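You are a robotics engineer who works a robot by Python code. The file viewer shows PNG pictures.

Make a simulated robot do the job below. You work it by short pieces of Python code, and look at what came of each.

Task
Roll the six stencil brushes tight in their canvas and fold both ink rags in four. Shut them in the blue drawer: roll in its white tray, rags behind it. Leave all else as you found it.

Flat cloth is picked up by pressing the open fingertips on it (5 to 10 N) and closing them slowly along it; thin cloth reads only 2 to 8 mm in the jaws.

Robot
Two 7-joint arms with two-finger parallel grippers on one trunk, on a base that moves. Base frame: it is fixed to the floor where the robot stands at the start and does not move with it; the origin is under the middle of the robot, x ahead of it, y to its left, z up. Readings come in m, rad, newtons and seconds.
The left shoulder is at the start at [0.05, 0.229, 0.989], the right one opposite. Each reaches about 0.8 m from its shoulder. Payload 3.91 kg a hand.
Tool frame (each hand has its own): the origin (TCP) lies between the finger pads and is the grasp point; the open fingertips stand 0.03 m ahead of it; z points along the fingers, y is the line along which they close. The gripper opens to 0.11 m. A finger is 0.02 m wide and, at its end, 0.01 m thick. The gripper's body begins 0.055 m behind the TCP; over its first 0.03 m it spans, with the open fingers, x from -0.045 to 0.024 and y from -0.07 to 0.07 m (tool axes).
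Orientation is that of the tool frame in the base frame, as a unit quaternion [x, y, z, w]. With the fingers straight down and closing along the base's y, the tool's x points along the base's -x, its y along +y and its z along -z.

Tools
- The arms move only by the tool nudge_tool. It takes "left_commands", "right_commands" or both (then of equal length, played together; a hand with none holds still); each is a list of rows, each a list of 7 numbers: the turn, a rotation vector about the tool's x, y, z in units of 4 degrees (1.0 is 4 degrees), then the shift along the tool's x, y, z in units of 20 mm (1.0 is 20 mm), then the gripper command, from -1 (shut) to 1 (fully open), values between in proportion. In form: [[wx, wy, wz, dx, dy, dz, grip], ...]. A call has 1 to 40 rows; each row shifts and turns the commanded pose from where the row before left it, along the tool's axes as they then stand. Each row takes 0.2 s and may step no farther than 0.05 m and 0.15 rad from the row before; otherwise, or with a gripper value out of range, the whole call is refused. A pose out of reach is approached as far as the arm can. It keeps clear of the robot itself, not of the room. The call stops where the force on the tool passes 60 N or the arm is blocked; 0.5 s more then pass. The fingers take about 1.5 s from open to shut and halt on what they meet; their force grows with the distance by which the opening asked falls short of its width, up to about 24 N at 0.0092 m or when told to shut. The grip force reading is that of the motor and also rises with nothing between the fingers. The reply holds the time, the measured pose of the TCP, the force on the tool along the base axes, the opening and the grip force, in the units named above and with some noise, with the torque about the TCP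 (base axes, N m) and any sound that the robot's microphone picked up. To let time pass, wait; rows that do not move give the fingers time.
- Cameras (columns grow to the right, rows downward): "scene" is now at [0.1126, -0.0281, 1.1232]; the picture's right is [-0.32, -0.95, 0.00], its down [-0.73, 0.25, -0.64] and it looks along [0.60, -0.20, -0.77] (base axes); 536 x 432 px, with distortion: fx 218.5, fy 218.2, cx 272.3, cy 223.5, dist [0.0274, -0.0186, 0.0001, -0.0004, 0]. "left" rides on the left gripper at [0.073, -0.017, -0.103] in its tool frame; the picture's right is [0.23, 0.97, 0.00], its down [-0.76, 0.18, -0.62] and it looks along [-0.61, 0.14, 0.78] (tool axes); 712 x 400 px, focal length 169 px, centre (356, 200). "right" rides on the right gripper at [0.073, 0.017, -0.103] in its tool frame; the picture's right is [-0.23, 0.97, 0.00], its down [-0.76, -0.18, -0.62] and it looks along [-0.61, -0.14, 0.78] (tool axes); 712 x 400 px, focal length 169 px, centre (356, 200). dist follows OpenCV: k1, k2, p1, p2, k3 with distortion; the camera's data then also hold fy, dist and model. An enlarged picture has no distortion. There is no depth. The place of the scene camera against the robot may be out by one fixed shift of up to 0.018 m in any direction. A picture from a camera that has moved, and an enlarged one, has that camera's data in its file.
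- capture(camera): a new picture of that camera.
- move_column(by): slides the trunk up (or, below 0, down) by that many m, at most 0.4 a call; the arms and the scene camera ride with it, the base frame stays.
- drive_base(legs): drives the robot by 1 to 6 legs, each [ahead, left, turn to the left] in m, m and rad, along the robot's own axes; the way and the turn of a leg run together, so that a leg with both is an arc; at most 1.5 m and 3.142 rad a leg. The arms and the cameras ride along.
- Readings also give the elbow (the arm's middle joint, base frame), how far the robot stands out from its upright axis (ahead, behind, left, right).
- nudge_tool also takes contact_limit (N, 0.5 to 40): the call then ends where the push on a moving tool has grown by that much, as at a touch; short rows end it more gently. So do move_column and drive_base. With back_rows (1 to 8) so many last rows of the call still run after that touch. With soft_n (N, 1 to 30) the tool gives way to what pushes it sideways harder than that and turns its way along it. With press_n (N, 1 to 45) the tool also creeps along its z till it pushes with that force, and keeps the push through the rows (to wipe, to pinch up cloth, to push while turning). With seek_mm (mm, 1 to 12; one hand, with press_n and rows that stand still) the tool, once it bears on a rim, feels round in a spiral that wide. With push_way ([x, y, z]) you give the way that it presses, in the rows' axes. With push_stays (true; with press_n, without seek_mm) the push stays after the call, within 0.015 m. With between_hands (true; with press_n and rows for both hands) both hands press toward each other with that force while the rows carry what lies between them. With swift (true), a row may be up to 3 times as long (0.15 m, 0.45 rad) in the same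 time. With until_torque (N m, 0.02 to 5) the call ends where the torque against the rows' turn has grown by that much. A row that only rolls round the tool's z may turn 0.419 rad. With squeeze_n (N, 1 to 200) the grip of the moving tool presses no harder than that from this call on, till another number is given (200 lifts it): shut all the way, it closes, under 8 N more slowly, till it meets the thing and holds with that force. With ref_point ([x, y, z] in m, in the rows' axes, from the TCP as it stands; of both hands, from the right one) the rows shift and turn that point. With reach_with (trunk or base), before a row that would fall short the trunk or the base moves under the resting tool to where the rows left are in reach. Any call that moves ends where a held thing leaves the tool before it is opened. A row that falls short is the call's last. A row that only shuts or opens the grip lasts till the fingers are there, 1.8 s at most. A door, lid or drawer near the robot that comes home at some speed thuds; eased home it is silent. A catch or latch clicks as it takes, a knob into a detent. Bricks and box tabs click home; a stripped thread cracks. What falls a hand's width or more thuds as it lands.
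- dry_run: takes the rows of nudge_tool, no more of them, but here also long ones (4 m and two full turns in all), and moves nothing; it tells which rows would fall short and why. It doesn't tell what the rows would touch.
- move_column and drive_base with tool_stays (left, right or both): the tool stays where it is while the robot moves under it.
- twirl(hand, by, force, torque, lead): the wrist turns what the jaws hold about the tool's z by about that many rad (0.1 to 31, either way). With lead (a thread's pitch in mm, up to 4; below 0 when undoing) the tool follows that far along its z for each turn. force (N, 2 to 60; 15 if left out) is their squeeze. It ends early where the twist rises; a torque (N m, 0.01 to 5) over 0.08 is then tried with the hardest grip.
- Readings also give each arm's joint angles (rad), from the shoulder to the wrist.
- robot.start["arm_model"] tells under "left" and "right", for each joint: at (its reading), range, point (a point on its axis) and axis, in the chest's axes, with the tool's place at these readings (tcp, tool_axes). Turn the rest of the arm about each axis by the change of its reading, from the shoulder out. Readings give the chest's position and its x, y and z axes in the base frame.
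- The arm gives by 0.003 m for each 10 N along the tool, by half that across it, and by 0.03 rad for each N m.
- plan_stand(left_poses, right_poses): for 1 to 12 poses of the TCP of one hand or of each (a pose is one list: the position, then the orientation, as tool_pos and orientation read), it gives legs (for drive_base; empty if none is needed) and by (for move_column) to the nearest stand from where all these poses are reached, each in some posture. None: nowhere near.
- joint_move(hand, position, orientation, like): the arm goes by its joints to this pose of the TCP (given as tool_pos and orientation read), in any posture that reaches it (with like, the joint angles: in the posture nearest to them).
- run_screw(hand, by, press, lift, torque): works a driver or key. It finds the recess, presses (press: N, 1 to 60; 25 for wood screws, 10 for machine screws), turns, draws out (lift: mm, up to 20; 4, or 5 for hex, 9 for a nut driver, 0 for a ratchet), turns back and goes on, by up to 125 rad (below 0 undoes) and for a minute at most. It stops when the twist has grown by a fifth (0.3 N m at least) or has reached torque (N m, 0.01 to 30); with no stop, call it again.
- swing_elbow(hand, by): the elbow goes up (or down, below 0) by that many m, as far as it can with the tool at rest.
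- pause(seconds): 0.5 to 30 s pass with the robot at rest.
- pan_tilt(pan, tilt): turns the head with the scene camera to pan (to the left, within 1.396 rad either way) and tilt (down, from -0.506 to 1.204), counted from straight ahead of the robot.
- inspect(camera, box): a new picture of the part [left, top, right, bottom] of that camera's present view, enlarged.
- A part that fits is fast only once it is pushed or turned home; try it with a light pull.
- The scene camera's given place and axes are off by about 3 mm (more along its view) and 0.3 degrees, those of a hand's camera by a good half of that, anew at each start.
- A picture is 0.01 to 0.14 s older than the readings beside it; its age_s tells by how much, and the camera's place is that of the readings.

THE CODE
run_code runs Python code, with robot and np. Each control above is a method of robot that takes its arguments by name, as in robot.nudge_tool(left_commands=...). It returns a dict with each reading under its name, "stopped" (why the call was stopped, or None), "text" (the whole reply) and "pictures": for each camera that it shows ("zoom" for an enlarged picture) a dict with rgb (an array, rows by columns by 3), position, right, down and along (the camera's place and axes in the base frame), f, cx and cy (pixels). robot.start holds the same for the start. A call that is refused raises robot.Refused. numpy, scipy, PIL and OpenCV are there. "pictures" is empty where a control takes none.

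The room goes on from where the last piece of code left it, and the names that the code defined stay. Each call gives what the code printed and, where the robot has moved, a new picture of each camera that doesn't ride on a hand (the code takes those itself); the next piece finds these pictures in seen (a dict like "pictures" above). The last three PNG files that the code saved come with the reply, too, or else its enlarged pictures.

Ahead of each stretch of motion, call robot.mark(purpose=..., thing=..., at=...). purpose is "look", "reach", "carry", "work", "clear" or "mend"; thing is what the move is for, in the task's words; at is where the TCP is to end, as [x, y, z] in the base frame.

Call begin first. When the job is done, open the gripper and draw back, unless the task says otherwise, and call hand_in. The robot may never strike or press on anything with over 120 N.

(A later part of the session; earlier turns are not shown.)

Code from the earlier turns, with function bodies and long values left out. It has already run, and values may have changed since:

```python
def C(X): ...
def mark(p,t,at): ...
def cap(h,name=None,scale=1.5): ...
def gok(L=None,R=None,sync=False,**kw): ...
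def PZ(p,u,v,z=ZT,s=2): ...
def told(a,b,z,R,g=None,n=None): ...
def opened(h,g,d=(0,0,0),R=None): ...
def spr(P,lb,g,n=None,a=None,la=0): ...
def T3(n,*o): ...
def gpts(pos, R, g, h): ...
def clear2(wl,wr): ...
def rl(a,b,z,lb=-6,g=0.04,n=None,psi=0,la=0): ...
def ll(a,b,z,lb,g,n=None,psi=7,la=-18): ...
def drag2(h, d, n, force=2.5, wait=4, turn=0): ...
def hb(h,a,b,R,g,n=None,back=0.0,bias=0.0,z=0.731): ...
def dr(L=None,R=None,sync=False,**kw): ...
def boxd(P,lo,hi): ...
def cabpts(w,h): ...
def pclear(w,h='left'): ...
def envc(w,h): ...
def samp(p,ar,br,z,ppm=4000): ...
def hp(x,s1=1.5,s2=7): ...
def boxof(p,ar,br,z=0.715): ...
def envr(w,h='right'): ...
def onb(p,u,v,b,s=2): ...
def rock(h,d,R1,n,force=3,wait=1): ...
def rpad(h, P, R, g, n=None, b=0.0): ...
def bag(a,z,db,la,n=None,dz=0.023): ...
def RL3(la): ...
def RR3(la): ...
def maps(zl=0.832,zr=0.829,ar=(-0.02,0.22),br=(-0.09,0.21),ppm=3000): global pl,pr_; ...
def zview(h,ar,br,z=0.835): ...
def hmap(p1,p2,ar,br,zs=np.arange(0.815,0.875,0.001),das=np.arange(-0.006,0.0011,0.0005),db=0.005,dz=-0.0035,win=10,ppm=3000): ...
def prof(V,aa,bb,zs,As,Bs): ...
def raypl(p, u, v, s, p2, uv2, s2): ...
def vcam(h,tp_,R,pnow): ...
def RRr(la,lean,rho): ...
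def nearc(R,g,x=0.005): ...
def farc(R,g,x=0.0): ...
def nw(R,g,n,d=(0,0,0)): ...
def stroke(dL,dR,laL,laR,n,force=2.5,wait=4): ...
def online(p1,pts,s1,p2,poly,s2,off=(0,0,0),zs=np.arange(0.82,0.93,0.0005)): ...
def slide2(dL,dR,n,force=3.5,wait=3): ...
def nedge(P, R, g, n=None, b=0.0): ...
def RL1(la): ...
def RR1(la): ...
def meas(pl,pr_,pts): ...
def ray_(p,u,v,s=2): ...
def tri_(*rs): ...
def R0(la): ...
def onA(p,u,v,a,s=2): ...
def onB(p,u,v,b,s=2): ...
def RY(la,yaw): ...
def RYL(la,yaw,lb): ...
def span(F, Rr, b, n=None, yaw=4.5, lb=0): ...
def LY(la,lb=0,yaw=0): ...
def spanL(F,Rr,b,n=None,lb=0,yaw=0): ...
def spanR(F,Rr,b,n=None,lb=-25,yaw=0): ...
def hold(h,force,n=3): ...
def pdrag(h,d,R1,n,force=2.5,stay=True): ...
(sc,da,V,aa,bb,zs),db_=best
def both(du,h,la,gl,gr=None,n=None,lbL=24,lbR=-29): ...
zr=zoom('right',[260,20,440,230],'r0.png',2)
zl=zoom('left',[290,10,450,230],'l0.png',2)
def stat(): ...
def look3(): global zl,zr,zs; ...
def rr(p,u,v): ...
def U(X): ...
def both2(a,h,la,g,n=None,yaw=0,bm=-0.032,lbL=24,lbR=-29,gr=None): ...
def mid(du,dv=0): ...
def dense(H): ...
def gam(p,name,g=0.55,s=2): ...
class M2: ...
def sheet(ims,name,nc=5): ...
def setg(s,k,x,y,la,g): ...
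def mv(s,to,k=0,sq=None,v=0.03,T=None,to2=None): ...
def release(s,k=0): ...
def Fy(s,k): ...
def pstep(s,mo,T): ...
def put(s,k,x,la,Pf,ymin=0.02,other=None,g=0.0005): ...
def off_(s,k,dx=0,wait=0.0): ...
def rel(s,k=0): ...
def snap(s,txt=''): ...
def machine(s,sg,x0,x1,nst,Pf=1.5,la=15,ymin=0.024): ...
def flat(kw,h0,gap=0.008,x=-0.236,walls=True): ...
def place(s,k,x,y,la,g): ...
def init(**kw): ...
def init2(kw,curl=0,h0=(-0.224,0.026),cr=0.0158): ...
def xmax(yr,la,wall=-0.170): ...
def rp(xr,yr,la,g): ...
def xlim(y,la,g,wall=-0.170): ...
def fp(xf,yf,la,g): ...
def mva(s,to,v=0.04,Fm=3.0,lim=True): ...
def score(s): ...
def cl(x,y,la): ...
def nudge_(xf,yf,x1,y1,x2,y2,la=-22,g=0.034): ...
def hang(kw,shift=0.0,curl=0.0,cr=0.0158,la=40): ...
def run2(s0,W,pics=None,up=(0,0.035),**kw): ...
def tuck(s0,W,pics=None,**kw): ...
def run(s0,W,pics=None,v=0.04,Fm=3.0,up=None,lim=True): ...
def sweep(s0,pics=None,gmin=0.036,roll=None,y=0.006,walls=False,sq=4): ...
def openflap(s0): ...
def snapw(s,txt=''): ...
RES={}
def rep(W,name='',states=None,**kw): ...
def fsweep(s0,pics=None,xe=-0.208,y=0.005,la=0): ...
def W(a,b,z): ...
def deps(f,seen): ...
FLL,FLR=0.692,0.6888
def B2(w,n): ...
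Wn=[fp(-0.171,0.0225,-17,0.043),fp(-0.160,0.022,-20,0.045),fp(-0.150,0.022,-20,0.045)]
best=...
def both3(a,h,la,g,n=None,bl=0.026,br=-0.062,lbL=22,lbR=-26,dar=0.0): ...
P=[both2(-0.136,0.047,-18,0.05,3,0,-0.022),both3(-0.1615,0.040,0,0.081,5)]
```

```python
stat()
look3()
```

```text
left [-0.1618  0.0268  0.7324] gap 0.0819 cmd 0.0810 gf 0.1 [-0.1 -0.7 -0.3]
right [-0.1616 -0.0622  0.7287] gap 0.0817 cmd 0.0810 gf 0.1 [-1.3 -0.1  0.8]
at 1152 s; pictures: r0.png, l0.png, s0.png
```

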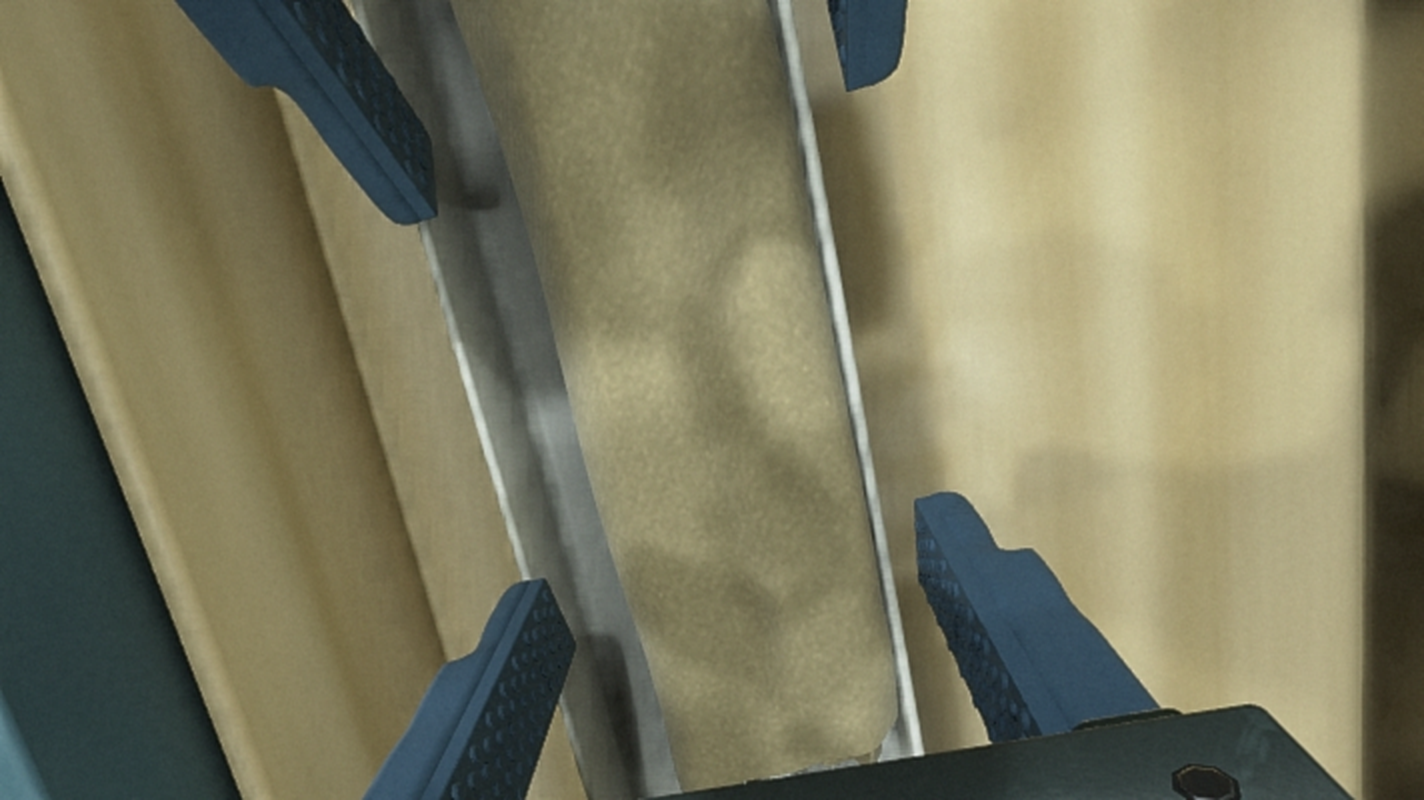

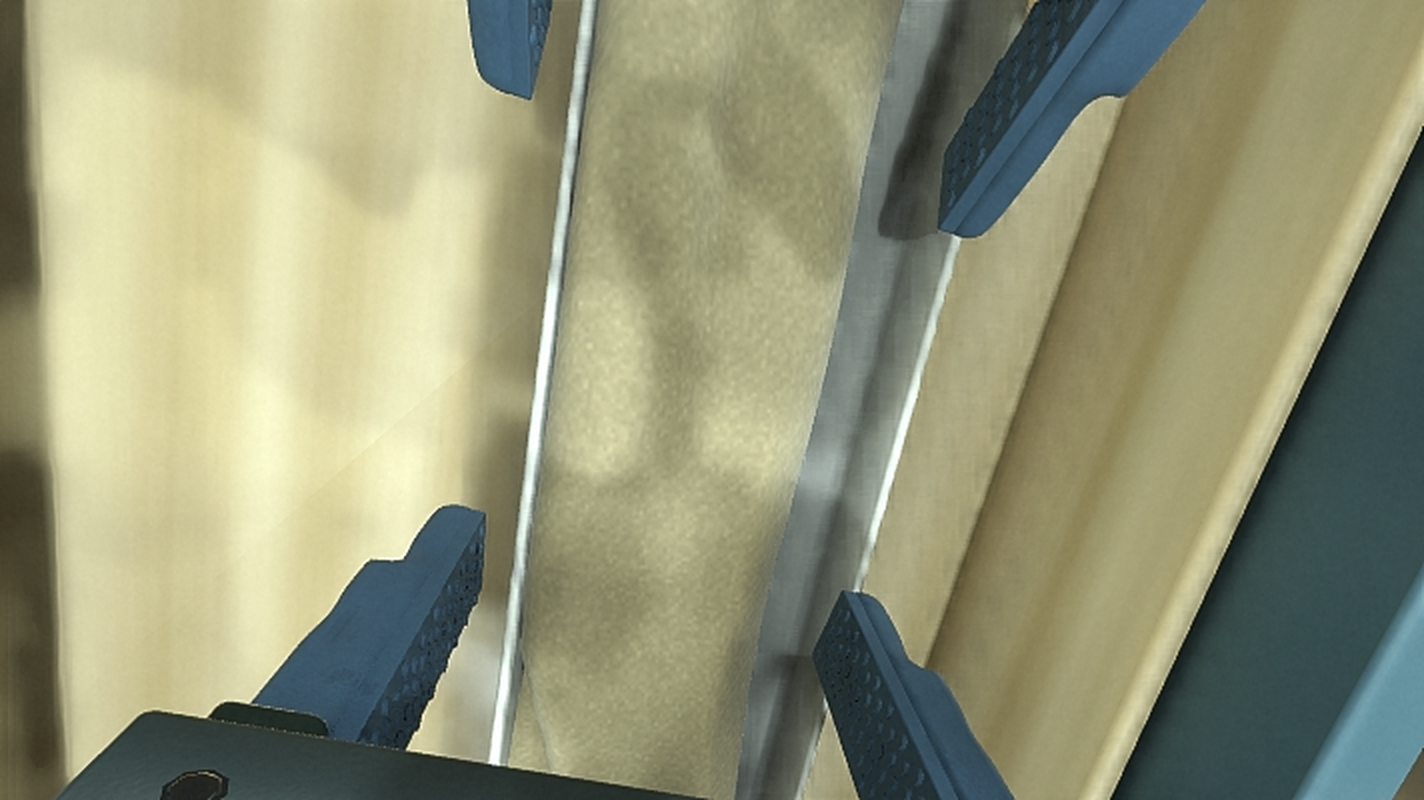

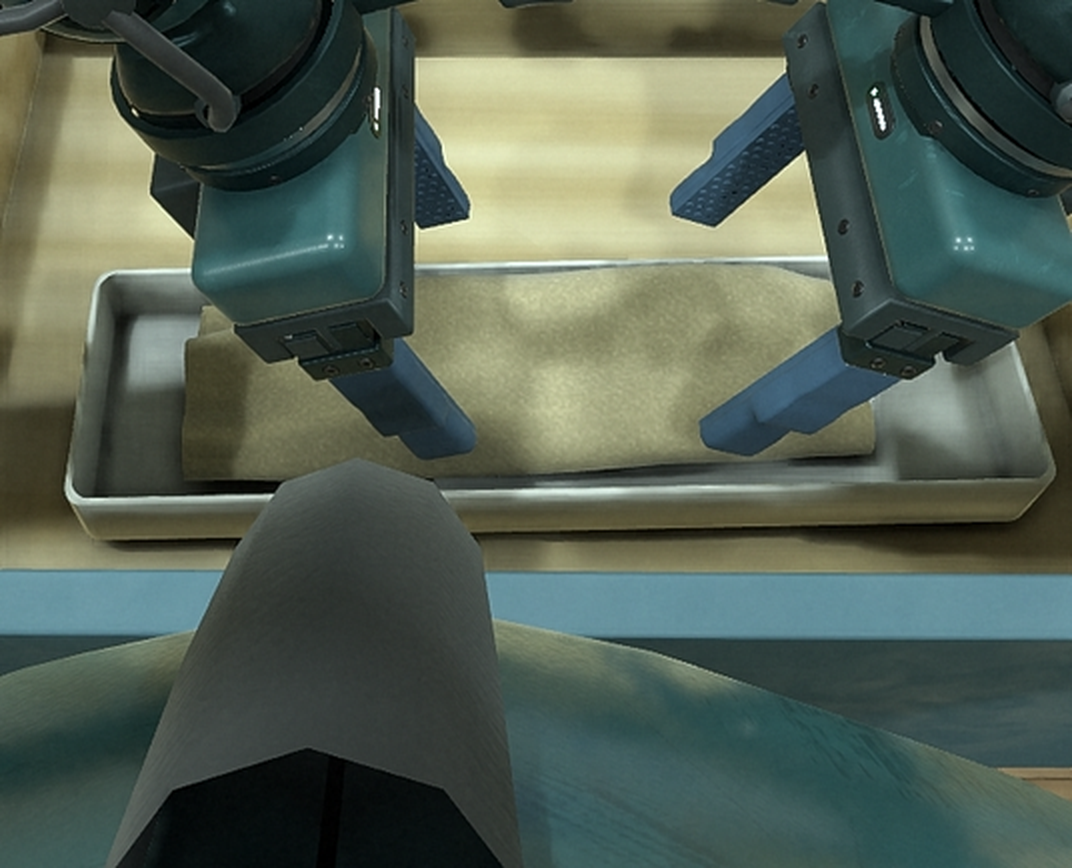

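```python
np.set_printoptions(precision=4,suppress=True)
print('right cam: roll front')
for u,v in [(452,0),(495,130),(527,230),(560,360),(600,510),(640,640),(680,790)]:
    print((u,v),[np.round(PZ(zr,u,v,z),4) for z in (0.698,0.703)])
print('right cam: front rim')
for u,v in [(425,230),(470,390),(525,575),(585,790)]:
    print((u,v),np.round(PZ(zr,u,v,0.712),4))
print('right cam: rear rim')
for u,v in [(785,0),(815,190),(850,380),(885,570),(915,750)]:
    print((u,v),np.round(PZ(zr,u,v,0.712),4))
print('left cam: roll front')
for u,v in [(903,0),(868,160),(835,330),(800,470),(760,620),(738,790)]:
    print((u,v),[np.round(PZ(zl,u,v,z),4) for z in (0.701,0.706)])
print('left cam: front rim')
for u,v in [(955,245),(910,410),(862,585),(808,790)]:
    print((u,v),np.round(PZ(zl,u,v,0.716),4))
print('left cam: rear rim')
for u,v in [(588,0),(568,190),(543,380),(520,570),(497,760)]:
    print((u,v),np.round(PZ(zl,u,v,0.716),4))
```

```text
right cam: roll front
(452, 0) [array([-0.2039,  0.0875,  0.698 ]), array([-0.2023,  0.0836,  0.703 ])]
(495, 130) [array([-0.2013,  0.0589,  0.698 ]), array([-0.1997,  0.0557,  0.703 ])]
(527, 230) [array([-0.1995,  0.0356,  0.698 ]), array([-0.198 ,  0.0331,  0.703 ])]
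(560, 360) [array([-0.1992,  0.0038,  0.698 ]), array([-0.1977,  0.0022,  0.703 ])]
(600, 510) [array([-0.1984, -0.036 ,  0.698 ]), array([-0.1969, -0.0366,  0.703 ])]
(640, 640) [array([-0.196, -0.074,  0.698]), array([-0.1946, -0.0735,  0.703 ])]
(680, 790) [array([-0.195 , -0.1214,  0.698 ]), array([-0.1936, -0.1196,  0.703 ])]
right cam: front rim
(425, 230) [-0.22    0.0349  0.712 ]
(470, 390) [-0.2198 -0.002   0.712 ]
(525, 575) [-0.2187 -0.0494  0.712 ]
(585, 790) [-0.2184 -0.1117  0.712 ]
right cam: rear rim
(785, 0) [-0.1275  0.0562  0.712 ]
(815, 190) [-0.1277  0.0196  0.712 ]
(850, 380) [-0.1268 -0.0215  0.712 ]
(885, 570) [-0.1258 -0.0673  0.712 ]
(915, 750) [-0.1255 -0.1159  0.712 ]
left cam: roll front
(903, 0) [array([-0.1931, -0.1176,  0.701 ]), array([-0.1918, -0.1141,  0.706 ])]
(868, 160) [array([-0.1945, -0.0855,  0.701 ]), array([-0.1931, -0.0829,  0.706 ])]
(835, 330) [array([-0.1973, -0.0472,  0.701 ]), array([-0.1958, -0.0457,  0.706 ])]
(800, 470) [array([-0.1976, -0.011 ,  0.701 ]), array([-0.1962, -0.0104,  0.706 ])]
(760, 620) [array([-0.1973,  0.0331,  0.701 ]), array([-0.1959,  0.0325,  0.706 ])]
(738, 790) [array([-0.2046,  0.0895,  0.701 ]), array([-0.203 ,  0.0873,  0.706 ])]
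left cam: front rim
(955, 245) [-0.2166 -0.0668  0.716 ]
(910, 410) [-0.2177 -0.0295  0.716 ]
(862, 585) [-0.2189  0.016   0.716 ]
(808, 790) [-0.2213  0.0792  0.716 ]
left cam: rear rim
(588, 0) [-0.1231 -0.0892  0.716 ]
(568, 190) [-0.1246 -0.0551  0.716 ]
(543, 380) [-0.1252 -0.0154  0.716 ]
(520, 570) [-0.1264  0.0308  0.716 ]
(497, 760) [-0.1279  0.0856  0.716 ]
at 1152 s; pictures: none, as the robot has not moved
```

```python
P=[both3(-0.1625,0.026,0,0.0825),both3(-0.1625,0.0075,0,0.0825)]
mark('reach','canvas roll with the brushes',P[-1][0]) if False else None
```

```text
at 1152 s; pictures: none, as the robot has not moved
```

```python
P=[both3(-0.1625,0.026,0,0.0825),both3(-0.1625,0.0075,0,0.0825)]
mark('reach','canvas roll with the brushes',P[-1][0][0])
r=gok([p[0] for p in P],[p[1] for p in P],True,v=0.01,contact_limit=4)
look3()
```

```text
rows 5 t=1153.8 stop None
  l tip [-0.162   0.0256  0.6989] err [ 0.5 -0.6 -0.5] 0.3deg F [ 0.2 -0.5 -0.1] gap 0.0819 gf 0.1 q [ 1.06  0.5  -1.38  2.   -1.95  1.31 -0.15]
  r tip [-0.1625 -0.0622  0.6954] err [-0.1 -0.2 -1. ] 0.1deg F [-1.4 -0.2  1. ] gap 0.0817 gf 0.0 q [ 1.21  0.95 -1.59  2.13 -1.73  1.   -0.42]
   ["left joints allow a turn about the tool's z of: [2.967, -3.665]", "right joints allow a turn about the tool's z of: [3.491, -2.618]"]
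at 1154 s; pictures: scene, r0.png, l0.png, s0.png
```

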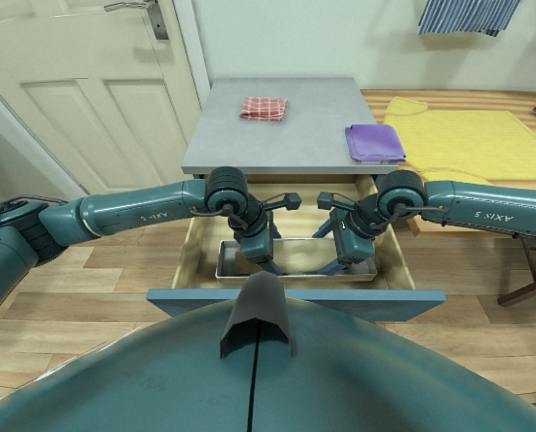

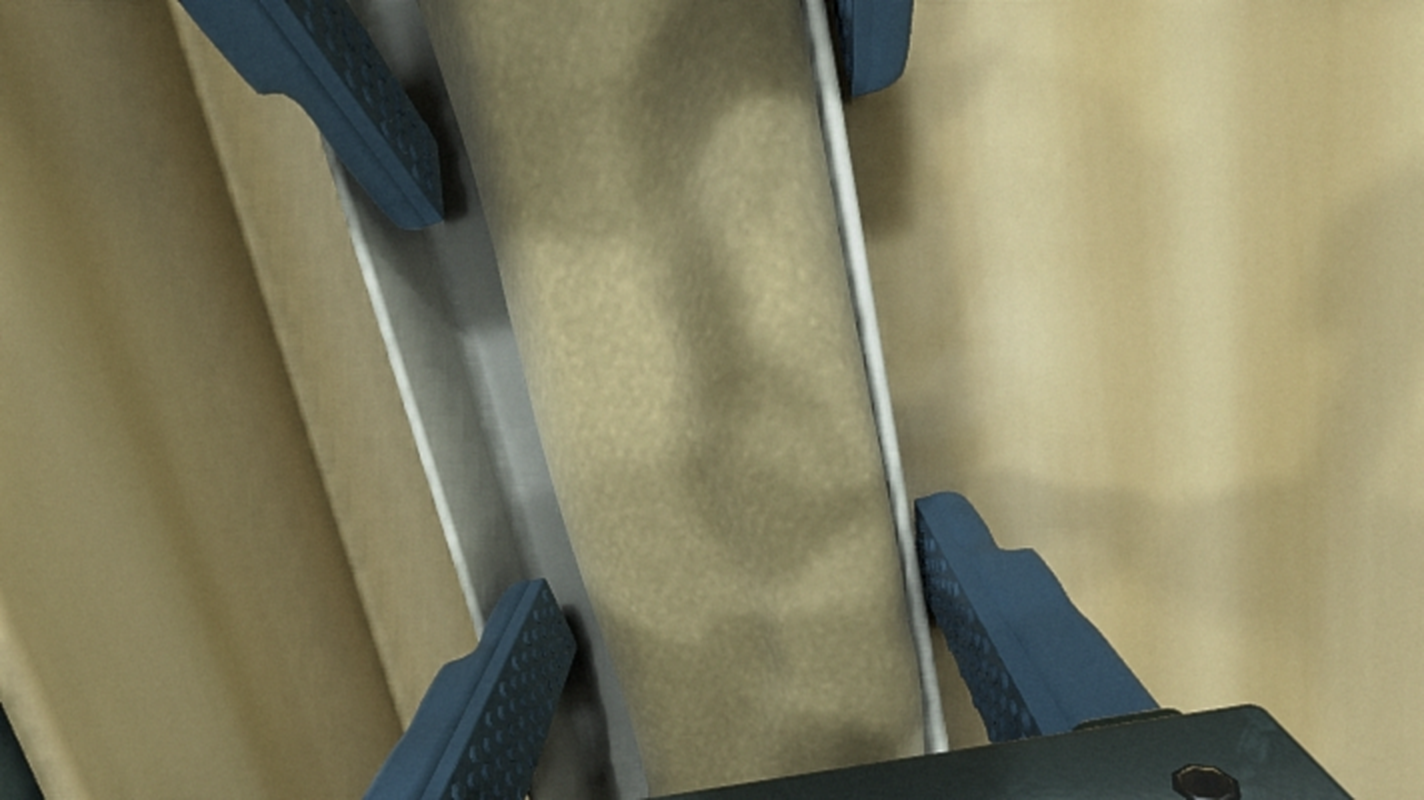

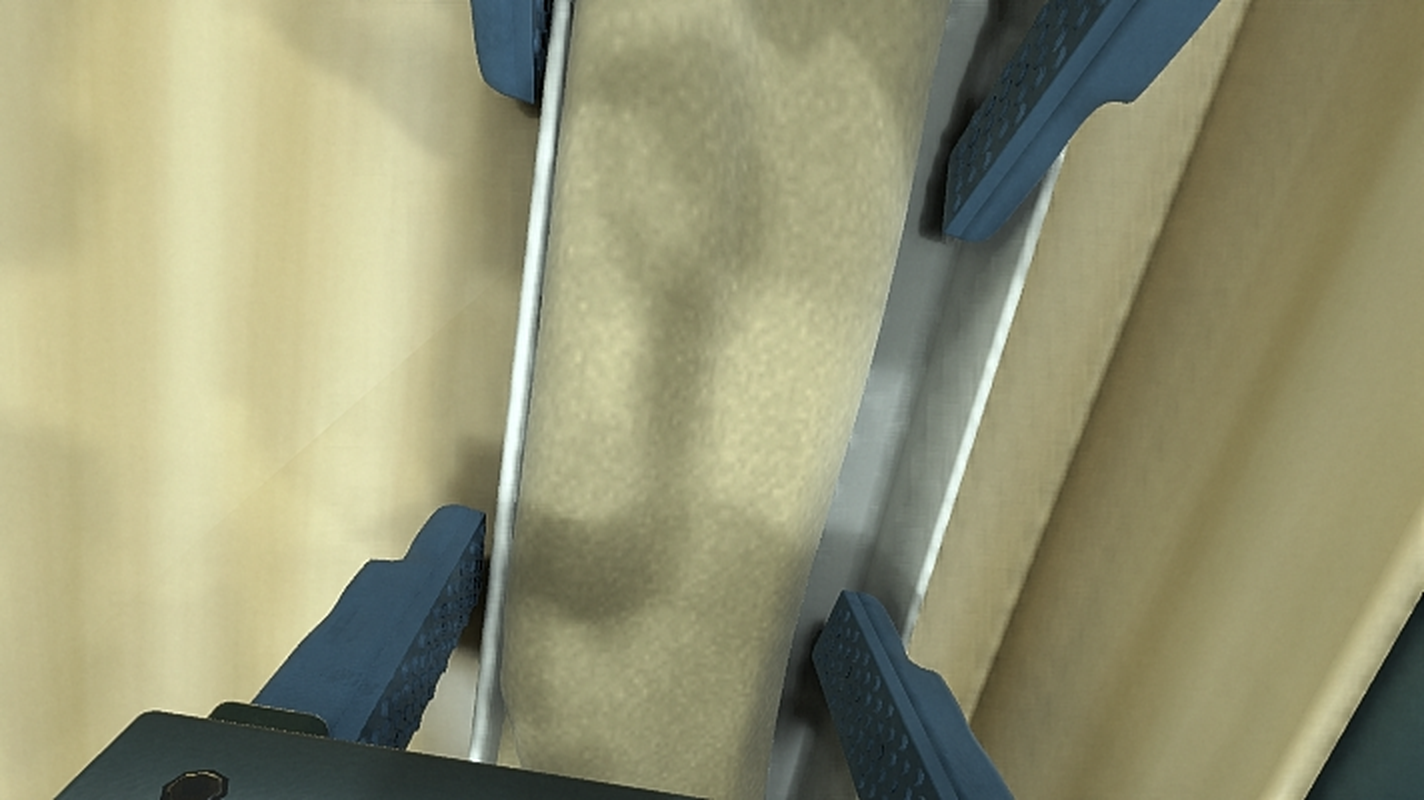

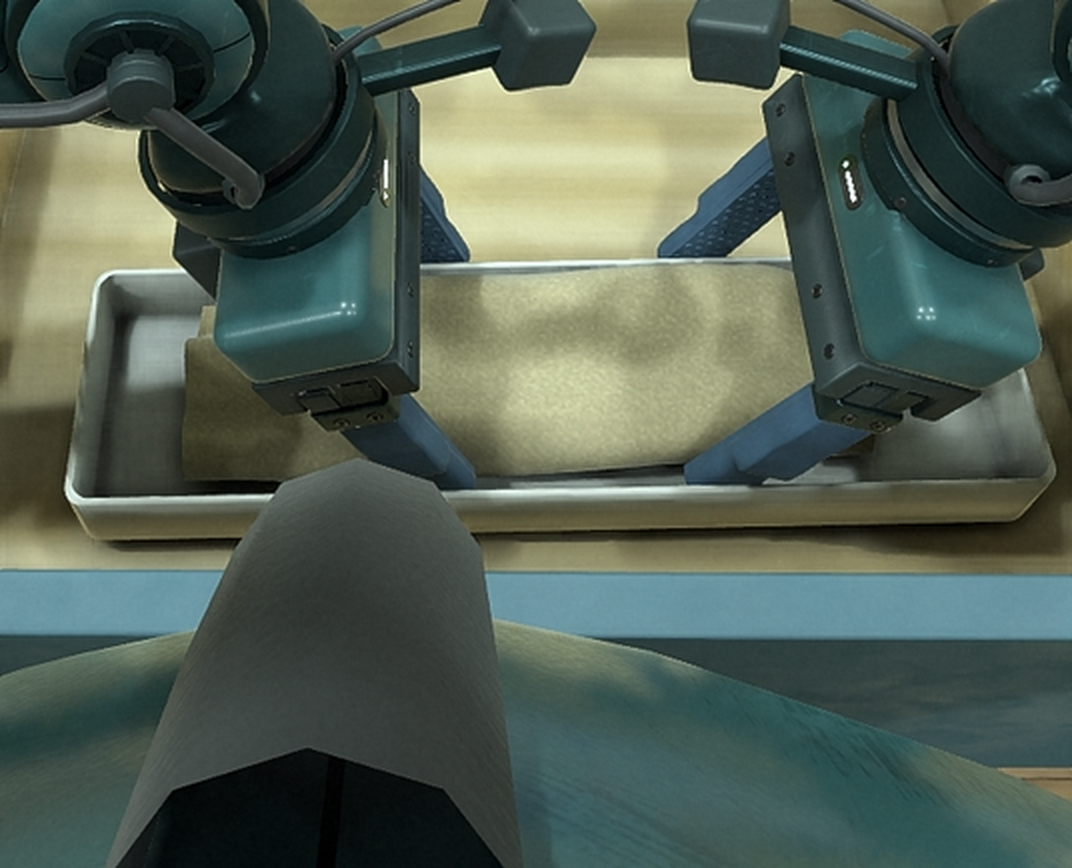

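```python
P=[both3(-0.1625,0.0075,0,0.046,n=10)]
mark('work','canvas roll with the brushes',P[-1][0][0])
r=gok([p[0] for p in P],[p[1] for p in P],True,v=0.01,squeeze_n=7)
look3()
```

```text
rows 12 t=1157.9 stop None
  l tip [-0.1622  0.0255  0.7015] err [ 0.2 -0.6  2. ] 0.3deg F [ 0.3 -0.3  2.8] gap 0.0466 gf 1.0 q [ 1.06  0.5  -1.38  2.   -1.95  1.31 -0.15]
  r tip [-0.1622 -0.0611  0.6988] err [0.3 0.9 2.5] 0.1deg F [-1.  -0.5  5.1] gap 0.0443 gf 1.8 q [ 1.22  0.95 -1.58  2.14 -1.73  1.01 -0.42]
   ["left joints allow a turn about the tool's z of: [2.967, -3.665]", "right joints allow a turn about the tool's z of: [3.491, -2.618]"]
at 1159 s; pictures: scene, r0.png, l0.png, s0.png
```

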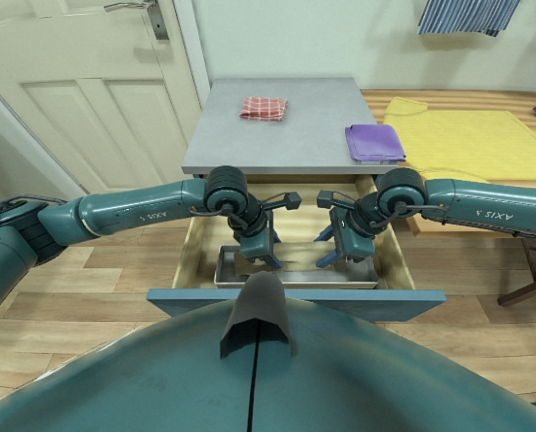

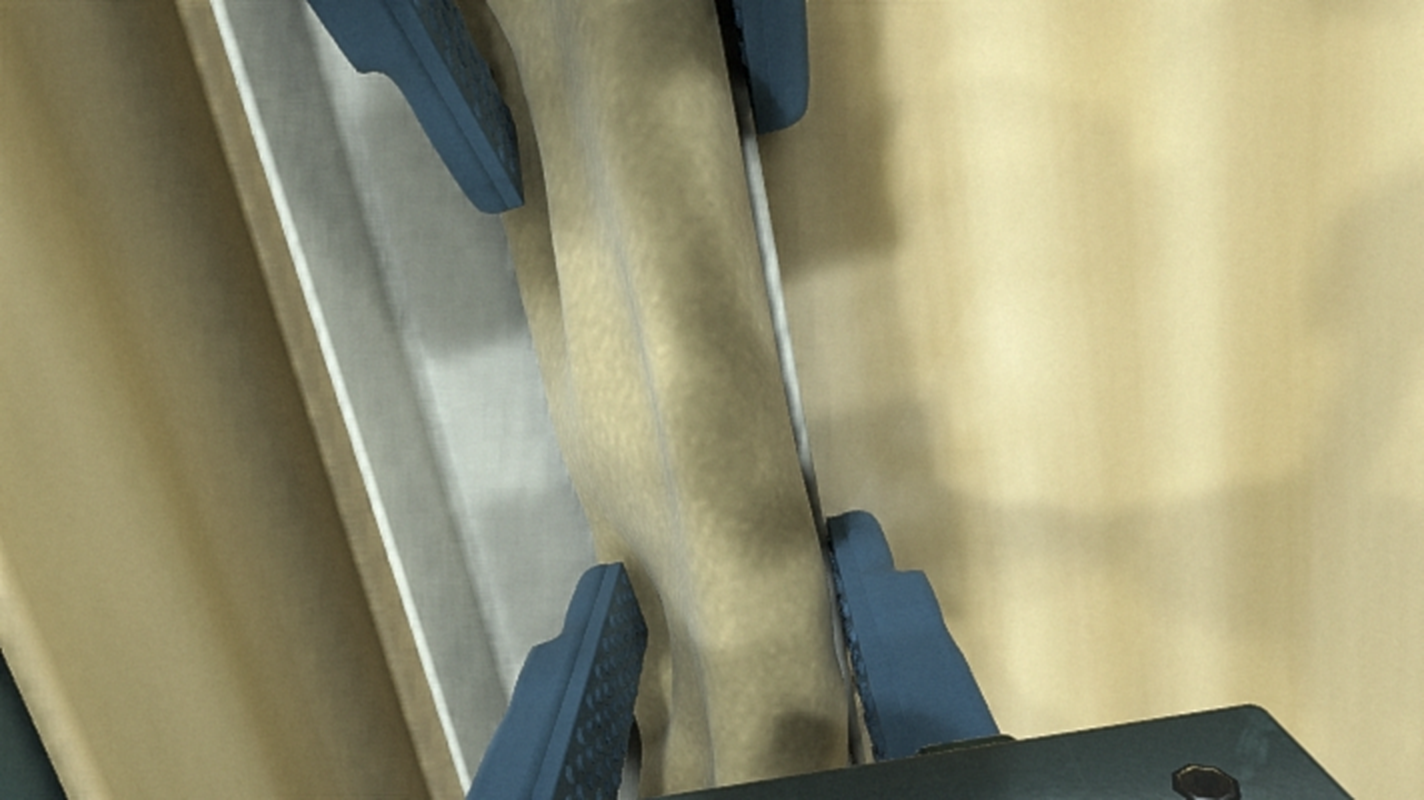

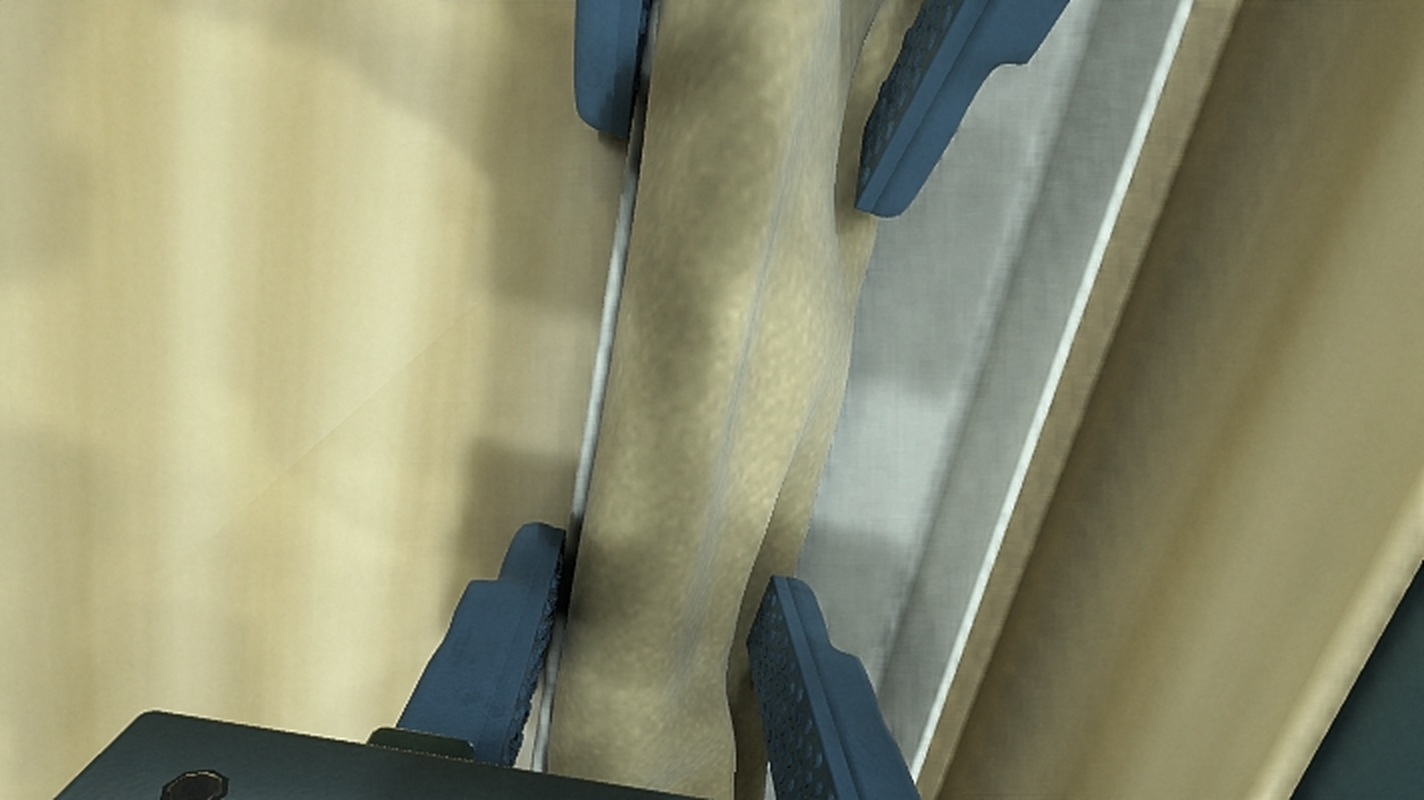

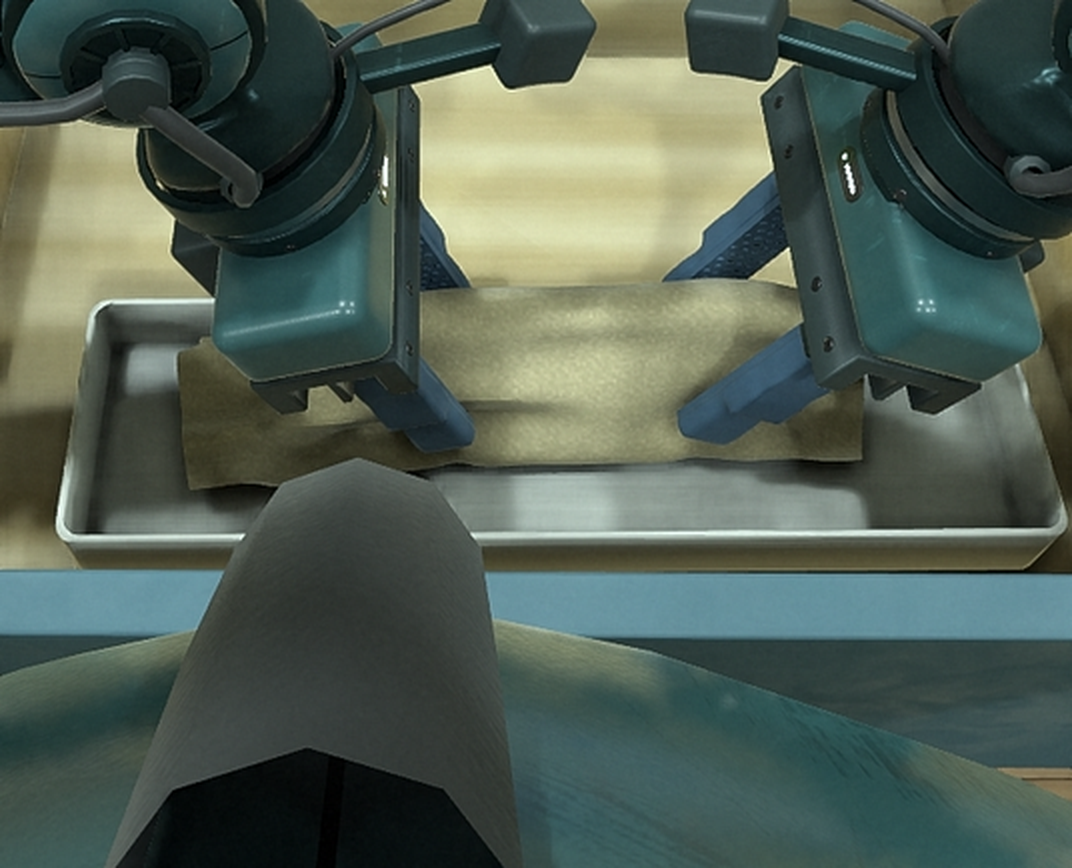

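```python
pl=cap('left'); pr_=cap('right')
from PIL import Image
im=np.vstack([pl['rgb'],pr_['rgb']])
Image.fromarray(im).resize((1424,1600),Image.LANCZOS).save('hh.png')
for nm,p,pts,z in [('r lip',zr,[(500,215),(525,310),(555,430),(595,550)],0.694),('l lip',zl,[(878,220),(853,330),(830,450),(800,570)],0.697)]:
    print(nm,[np.round(PZ(p,u,v,z),4) for u,v in pts])
print('rear rim r',[np.round(PZ(zr,u,v,0.712),4) for u,v in [(752,140),(785,350),(808,470)]])
print('rear rim l',[np.round(PZ(zl,u,v,0.716),4) for u,v in [(628,200),(600,380),(580,500)]])
```

```text
r lip [array([-0.1978,  0.0282,  0.694 ]), array([-0.1976,  0.0086,  0.694 ]), array([-0.1976, -0.0177,  0.694 ]), array([-0.1952, -0.0465,  0.694 ])]
l lip [array([-0.1929, -0.0622,  0.697 ]), array([-0.1939, -0.0405,  0.697 ]), array([-0.196 , -0.0147,  0.697 ]), array([-0.1966,  0.0143,  0.697 ])]
rear rim r [array([-0.1413,  0.0185,  0.712 ]), array([-0.1421, -0.0179,  0.712 ]), array([-0.1418, -0.041 ,  0.712 ])]
rear rim l [array([-0.1399, -0.0453,  0.716 ]), array([-0.1403, -0.0144,  0.716 ]), array([-0.1403,  0.009 ,  0.716 ])]
at 1159 s; pictures: hh.png
```

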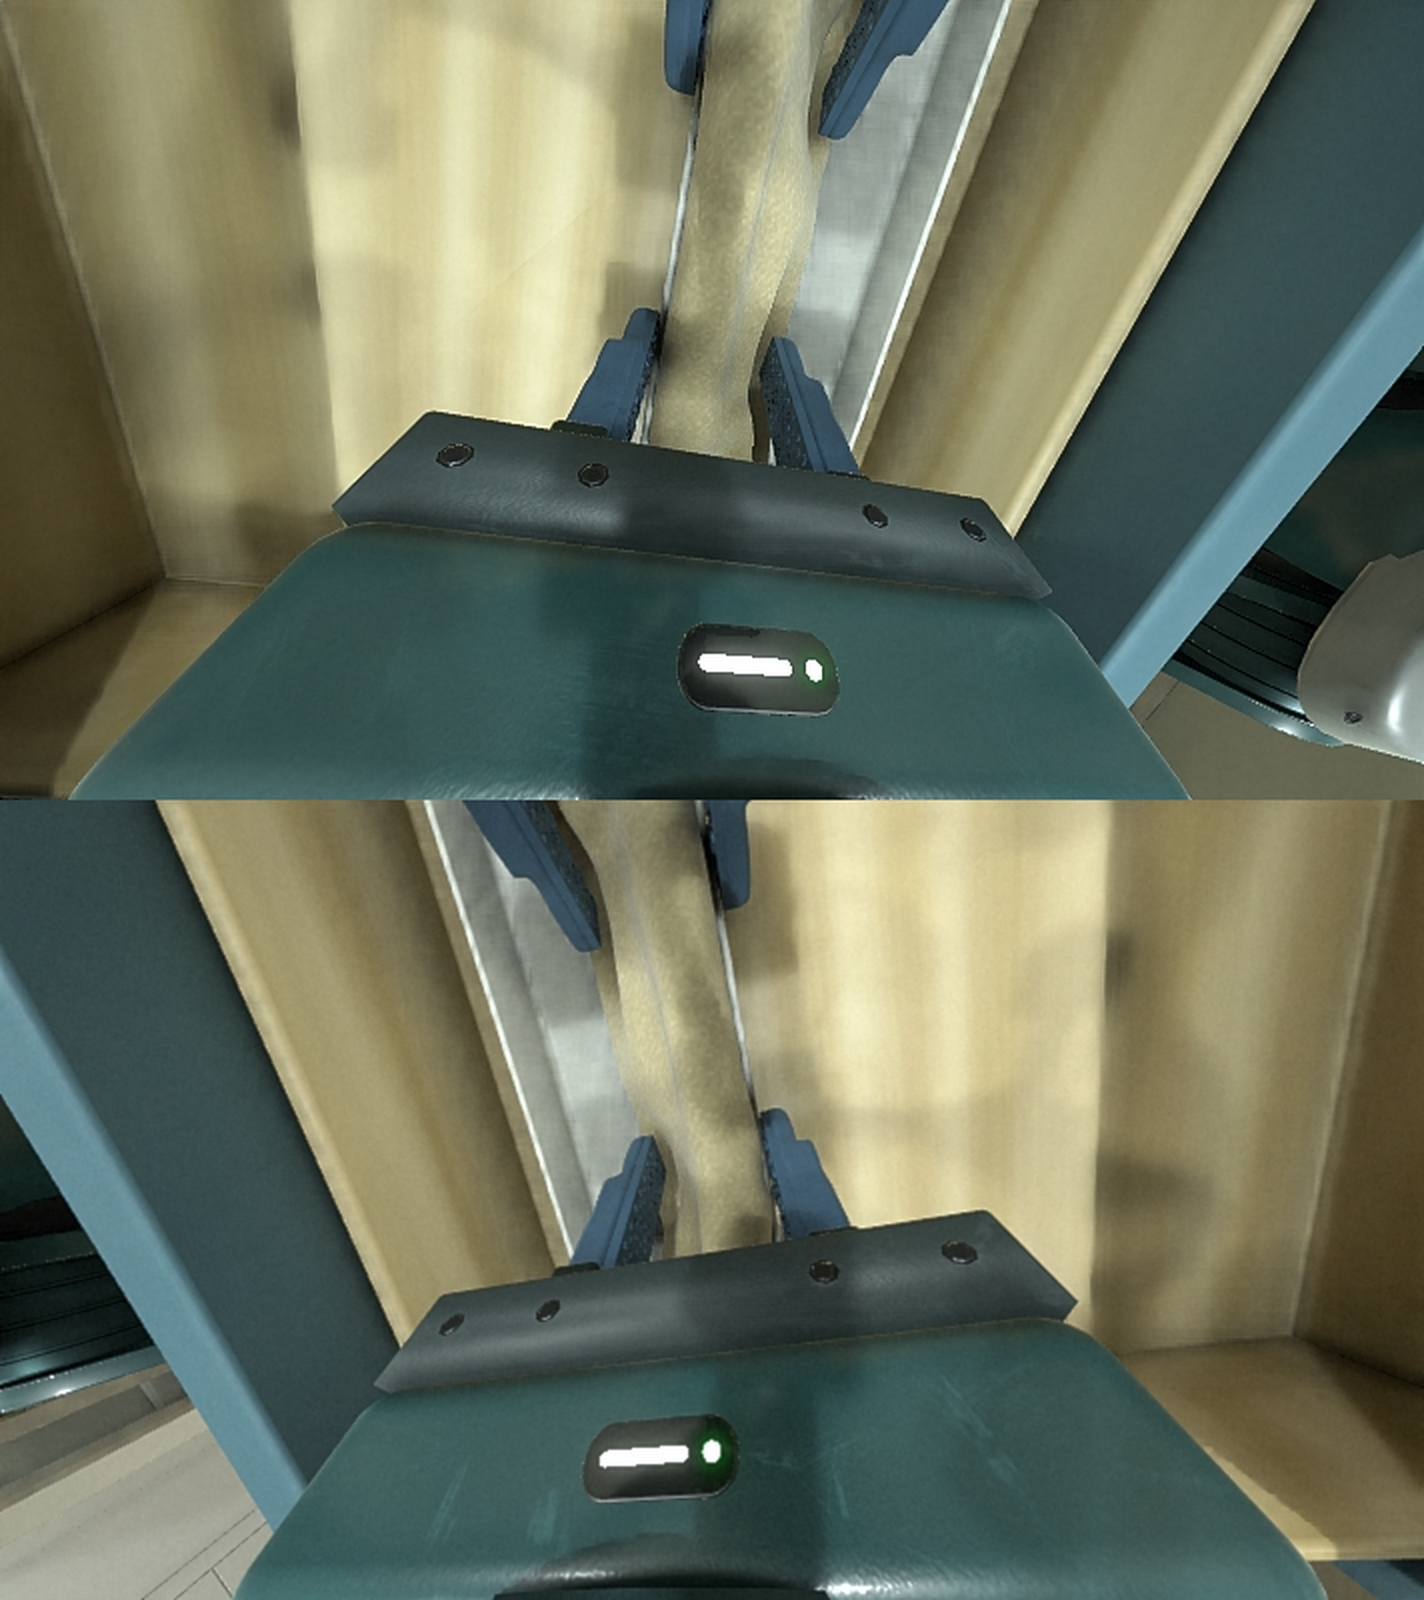

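```python
import inspect as _i
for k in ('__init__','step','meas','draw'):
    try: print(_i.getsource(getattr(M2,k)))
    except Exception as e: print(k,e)
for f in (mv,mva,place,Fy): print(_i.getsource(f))
print(type(RES['N1']), RES['N1'] if not isinstance(RES['N1'],M2) else RES['N1'].meas())
```

```text
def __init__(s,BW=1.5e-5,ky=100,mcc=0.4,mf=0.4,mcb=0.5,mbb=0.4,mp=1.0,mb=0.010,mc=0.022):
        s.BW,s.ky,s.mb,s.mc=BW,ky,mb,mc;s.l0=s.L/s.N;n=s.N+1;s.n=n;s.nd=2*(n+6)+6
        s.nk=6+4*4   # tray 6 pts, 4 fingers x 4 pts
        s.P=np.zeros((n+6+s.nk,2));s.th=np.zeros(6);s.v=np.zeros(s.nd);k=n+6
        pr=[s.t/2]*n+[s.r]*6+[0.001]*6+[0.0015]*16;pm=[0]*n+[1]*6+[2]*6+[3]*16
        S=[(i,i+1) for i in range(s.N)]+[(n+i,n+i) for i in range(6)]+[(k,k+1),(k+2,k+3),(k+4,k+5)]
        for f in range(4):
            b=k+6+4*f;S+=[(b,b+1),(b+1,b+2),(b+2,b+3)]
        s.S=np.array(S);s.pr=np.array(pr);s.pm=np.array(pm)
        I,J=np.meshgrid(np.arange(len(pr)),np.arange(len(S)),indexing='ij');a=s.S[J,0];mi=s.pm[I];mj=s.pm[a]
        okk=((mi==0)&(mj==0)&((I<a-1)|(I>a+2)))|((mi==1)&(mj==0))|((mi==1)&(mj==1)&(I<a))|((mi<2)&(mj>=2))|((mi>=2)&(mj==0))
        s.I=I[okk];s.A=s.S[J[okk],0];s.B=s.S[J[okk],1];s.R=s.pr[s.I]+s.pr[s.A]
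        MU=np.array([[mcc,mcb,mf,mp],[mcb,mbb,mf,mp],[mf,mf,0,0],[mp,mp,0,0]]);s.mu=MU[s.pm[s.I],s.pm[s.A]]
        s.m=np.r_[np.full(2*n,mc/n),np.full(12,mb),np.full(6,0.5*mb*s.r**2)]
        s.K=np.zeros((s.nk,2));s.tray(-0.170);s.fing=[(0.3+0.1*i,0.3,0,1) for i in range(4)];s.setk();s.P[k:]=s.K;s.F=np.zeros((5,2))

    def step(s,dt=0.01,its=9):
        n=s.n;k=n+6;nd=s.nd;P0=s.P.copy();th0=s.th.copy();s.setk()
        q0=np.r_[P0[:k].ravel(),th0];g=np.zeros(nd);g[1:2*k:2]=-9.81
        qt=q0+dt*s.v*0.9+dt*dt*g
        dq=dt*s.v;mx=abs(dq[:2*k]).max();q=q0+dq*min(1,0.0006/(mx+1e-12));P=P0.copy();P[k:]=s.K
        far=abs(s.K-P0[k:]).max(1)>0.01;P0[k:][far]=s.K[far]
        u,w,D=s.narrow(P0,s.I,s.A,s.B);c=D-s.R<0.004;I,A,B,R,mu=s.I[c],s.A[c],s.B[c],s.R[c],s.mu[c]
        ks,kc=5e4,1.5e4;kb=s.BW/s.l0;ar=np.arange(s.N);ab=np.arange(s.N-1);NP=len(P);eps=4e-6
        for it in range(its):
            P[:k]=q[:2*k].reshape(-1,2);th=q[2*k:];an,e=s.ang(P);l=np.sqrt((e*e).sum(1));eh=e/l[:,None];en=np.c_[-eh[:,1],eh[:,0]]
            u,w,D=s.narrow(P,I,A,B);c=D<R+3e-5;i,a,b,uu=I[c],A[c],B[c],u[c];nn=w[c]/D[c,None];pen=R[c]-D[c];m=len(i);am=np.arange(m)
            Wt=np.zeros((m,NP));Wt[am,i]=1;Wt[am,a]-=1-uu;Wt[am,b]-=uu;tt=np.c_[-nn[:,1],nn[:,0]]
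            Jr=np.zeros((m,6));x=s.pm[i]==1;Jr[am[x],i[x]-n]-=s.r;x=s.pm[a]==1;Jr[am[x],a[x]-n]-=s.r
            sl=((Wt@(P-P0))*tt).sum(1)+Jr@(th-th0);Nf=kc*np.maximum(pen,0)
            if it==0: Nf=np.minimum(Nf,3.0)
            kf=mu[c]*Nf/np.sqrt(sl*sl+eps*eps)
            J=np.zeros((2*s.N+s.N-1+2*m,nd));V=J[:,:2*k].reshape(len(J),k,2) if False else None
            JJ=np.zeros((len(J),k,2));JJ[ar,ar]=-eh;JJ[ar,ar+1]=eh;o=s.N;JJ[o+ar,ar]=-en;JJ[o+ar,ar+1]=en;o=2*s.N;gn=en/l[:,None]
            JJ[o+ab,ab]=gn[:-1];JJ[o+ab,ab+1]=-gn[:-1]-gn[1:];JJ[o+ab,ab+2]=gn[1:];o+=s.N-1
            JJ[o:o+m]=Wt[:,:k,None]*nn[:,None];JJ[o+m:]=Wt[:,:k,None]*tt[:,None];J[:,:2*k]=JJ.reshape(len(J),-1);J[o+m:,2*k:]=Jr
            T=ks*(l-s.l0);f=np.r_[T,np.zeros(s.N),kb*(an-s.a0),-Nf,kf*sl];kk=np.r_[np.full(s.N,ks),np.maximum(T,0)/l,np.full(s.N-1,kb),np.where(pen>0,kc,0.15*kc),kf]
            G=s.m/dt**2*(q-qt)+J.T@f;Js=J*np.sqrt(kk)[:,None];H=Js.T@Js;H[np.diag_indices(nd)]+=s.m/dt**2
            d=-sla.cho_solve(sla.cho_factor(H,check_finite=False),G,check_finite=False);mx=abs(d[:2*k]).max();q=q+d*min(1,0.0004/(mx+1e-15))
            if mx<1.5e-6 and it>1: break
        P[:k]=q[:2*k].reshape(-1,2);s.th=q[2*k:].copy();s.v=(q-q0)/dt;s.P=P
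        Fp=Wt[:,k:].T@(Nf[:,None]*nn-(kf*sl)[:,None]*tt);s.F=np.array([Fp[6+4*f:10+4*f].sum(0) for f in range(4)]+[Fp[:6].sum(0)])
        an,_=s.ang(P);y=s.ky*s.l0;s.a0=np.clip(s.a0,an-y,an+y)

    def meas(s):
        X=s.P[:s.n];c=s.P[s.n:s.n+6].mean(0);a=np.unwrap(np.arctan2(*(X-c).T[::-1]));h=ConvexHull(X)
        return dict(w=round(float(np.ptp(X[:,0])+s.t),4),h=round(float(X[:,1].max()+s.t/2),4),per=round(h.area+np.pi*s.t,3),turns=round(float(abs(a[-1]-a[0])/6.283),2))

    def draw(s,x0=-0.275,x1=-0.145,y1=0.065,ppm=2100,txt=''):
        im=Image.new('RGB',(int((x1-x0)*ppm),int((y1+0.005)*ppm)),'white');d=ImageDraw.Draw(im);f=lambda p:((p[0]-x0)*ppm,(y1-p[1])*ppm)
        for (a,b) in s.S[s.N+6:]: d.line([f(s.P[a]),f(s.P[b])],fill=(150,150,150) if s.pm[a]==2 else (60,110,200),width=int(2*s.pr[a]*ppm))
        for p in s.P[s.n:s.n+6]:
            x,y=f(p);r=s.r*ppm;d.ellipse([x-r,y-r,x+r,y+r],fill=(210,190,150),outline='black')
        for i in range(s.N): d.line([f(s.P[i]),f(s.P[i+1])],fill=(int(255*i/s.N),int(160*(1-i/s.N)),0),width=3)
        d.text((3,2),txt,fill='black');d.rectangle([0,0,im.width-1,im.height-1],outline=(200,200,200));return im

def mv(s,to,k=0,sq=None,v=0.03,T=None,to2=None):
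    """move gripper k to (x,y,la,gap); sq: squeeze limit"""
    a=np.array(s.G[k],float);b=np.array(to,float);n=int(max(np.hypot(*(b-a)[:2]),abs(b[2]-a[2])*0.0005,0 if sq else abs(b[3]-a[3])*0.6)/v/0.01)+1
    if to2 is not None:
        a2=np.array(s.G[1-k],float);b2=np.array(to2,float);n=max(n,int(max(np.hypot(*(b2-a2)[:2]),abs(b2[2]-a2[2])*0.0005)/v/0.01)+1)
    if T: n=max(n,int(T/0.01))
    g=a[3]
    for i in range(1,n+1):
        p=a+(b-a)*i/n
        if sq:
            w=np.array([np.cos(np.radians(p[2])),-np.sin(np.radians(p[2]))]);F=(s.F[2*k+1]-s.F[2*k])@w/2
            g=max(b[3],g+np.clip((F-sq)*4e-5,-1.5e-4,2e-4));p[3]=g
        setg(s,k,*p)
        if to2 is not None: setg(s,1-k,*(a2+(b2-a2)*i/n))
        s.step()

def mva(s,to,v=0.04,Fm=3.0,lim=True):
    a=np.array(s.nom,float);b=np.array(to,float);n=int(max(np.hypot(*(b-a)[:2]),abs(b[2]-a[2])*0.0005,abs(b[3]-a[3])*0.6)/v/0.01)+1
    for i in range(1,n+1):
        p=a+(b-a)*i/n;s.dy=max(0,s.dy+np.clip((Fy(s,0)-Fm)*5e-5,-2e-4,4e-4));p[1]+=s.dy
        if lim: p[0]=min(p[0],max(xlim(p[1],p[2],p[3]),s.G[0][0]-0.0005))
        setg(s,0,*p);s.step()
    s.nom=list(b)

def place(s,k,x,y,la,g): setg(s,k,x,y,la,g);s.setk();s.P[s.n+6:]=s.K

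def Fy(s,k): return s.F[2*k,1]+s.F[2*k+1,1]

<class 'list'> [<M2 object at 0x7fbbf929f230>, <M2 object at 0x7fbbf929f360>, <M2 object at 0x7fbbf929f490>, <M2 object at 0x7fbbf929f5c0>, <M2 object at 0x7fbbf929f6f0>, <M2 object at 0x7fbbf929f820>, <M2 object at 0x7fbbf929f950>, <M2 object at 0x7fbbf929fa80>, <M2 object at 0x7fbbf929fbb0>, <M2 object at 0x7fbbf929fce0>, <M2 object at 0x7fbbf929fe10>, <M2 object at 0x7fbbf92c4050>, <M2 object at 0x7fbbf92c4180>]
at 1159 s; pictures: none, as the robot has not moved
```

```python
import time
t0=time.time()
base=RES['N1']
print([ (i,b.meas()) for i,b in enumerate(base)])
def fto(s,x,yy,la=0,v=0.03,Fm=None):
    x0,y0=s.fing[0][:2];n=int(np.hypot(x-x0,yy-y0)/v/0.01)+1
    for i in range(1,n+1):
        s.fing[0]=(x0+(x-x0)*i/n,y0+(yy-y0)*i/n,la,-1);s.step()
        if Fm and -s.F[0,0]>Fm: break
pics=[]
for i in (0,3,6):
    s=fsweep(base[i],pics,xe=-0.213,y=0.007)
    pics.insert(len(pics)-2,snap(base[i],'start'))
sheet(pics,'m.png',3);print(time.time()-t0)
```

```text
[(0, {'w': 0.0594, 'h': 0.0409, 'per': 0.168, 'turns': 1.54}), (1, {'w': 0.0659, 'h': 0.0317, 'per': 0.166, 'turns': 1.54}), (2, {'w': 0.065, 'h': 0.0351, 'per': 0.167, 'turns': 1.55}), (3, {'w': 0.0654, 'h': 0.0345, 'per': 0.166, 'turns': 1.55}), (4, {'w': 0.0659, 'h': 0.0336, 'per': 0.166, 'turns': 1.55}), (5, {'w': 0.0687, 'h': 0.0298, 'per': 0.166, 'turns': 1.55}), (6, {'w': 0.068, 'h': 0.0289, 'per': 0.166, 'turns': 1.49}), (7, {'w': 0.0686, 'h': 0.0284, 'per': 0.166, 'turns': 1.48}), (8, {'w': 0.0683, 'h': 0.0273, 'per': 0.166, 'turns': 1.53}), (9, {'w': 0.0726, 'h': 0.0338, 'per': 0.178, 'turns': 1.4}), (10, {'w': 0.0672, 'h': 0.0345, 'per': 0.171, 'turns': 1.38}), (11, {'w': 0.0608, 'h': 0.0343, 'per': 0.162, 'turns': 1.51}), (12, {'w': 0.0709, 'h': 0.0274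, 'per': 0.173, 'turns': 1.44})]
3.924860954284668
at 1159 s; pictures: m.png
```

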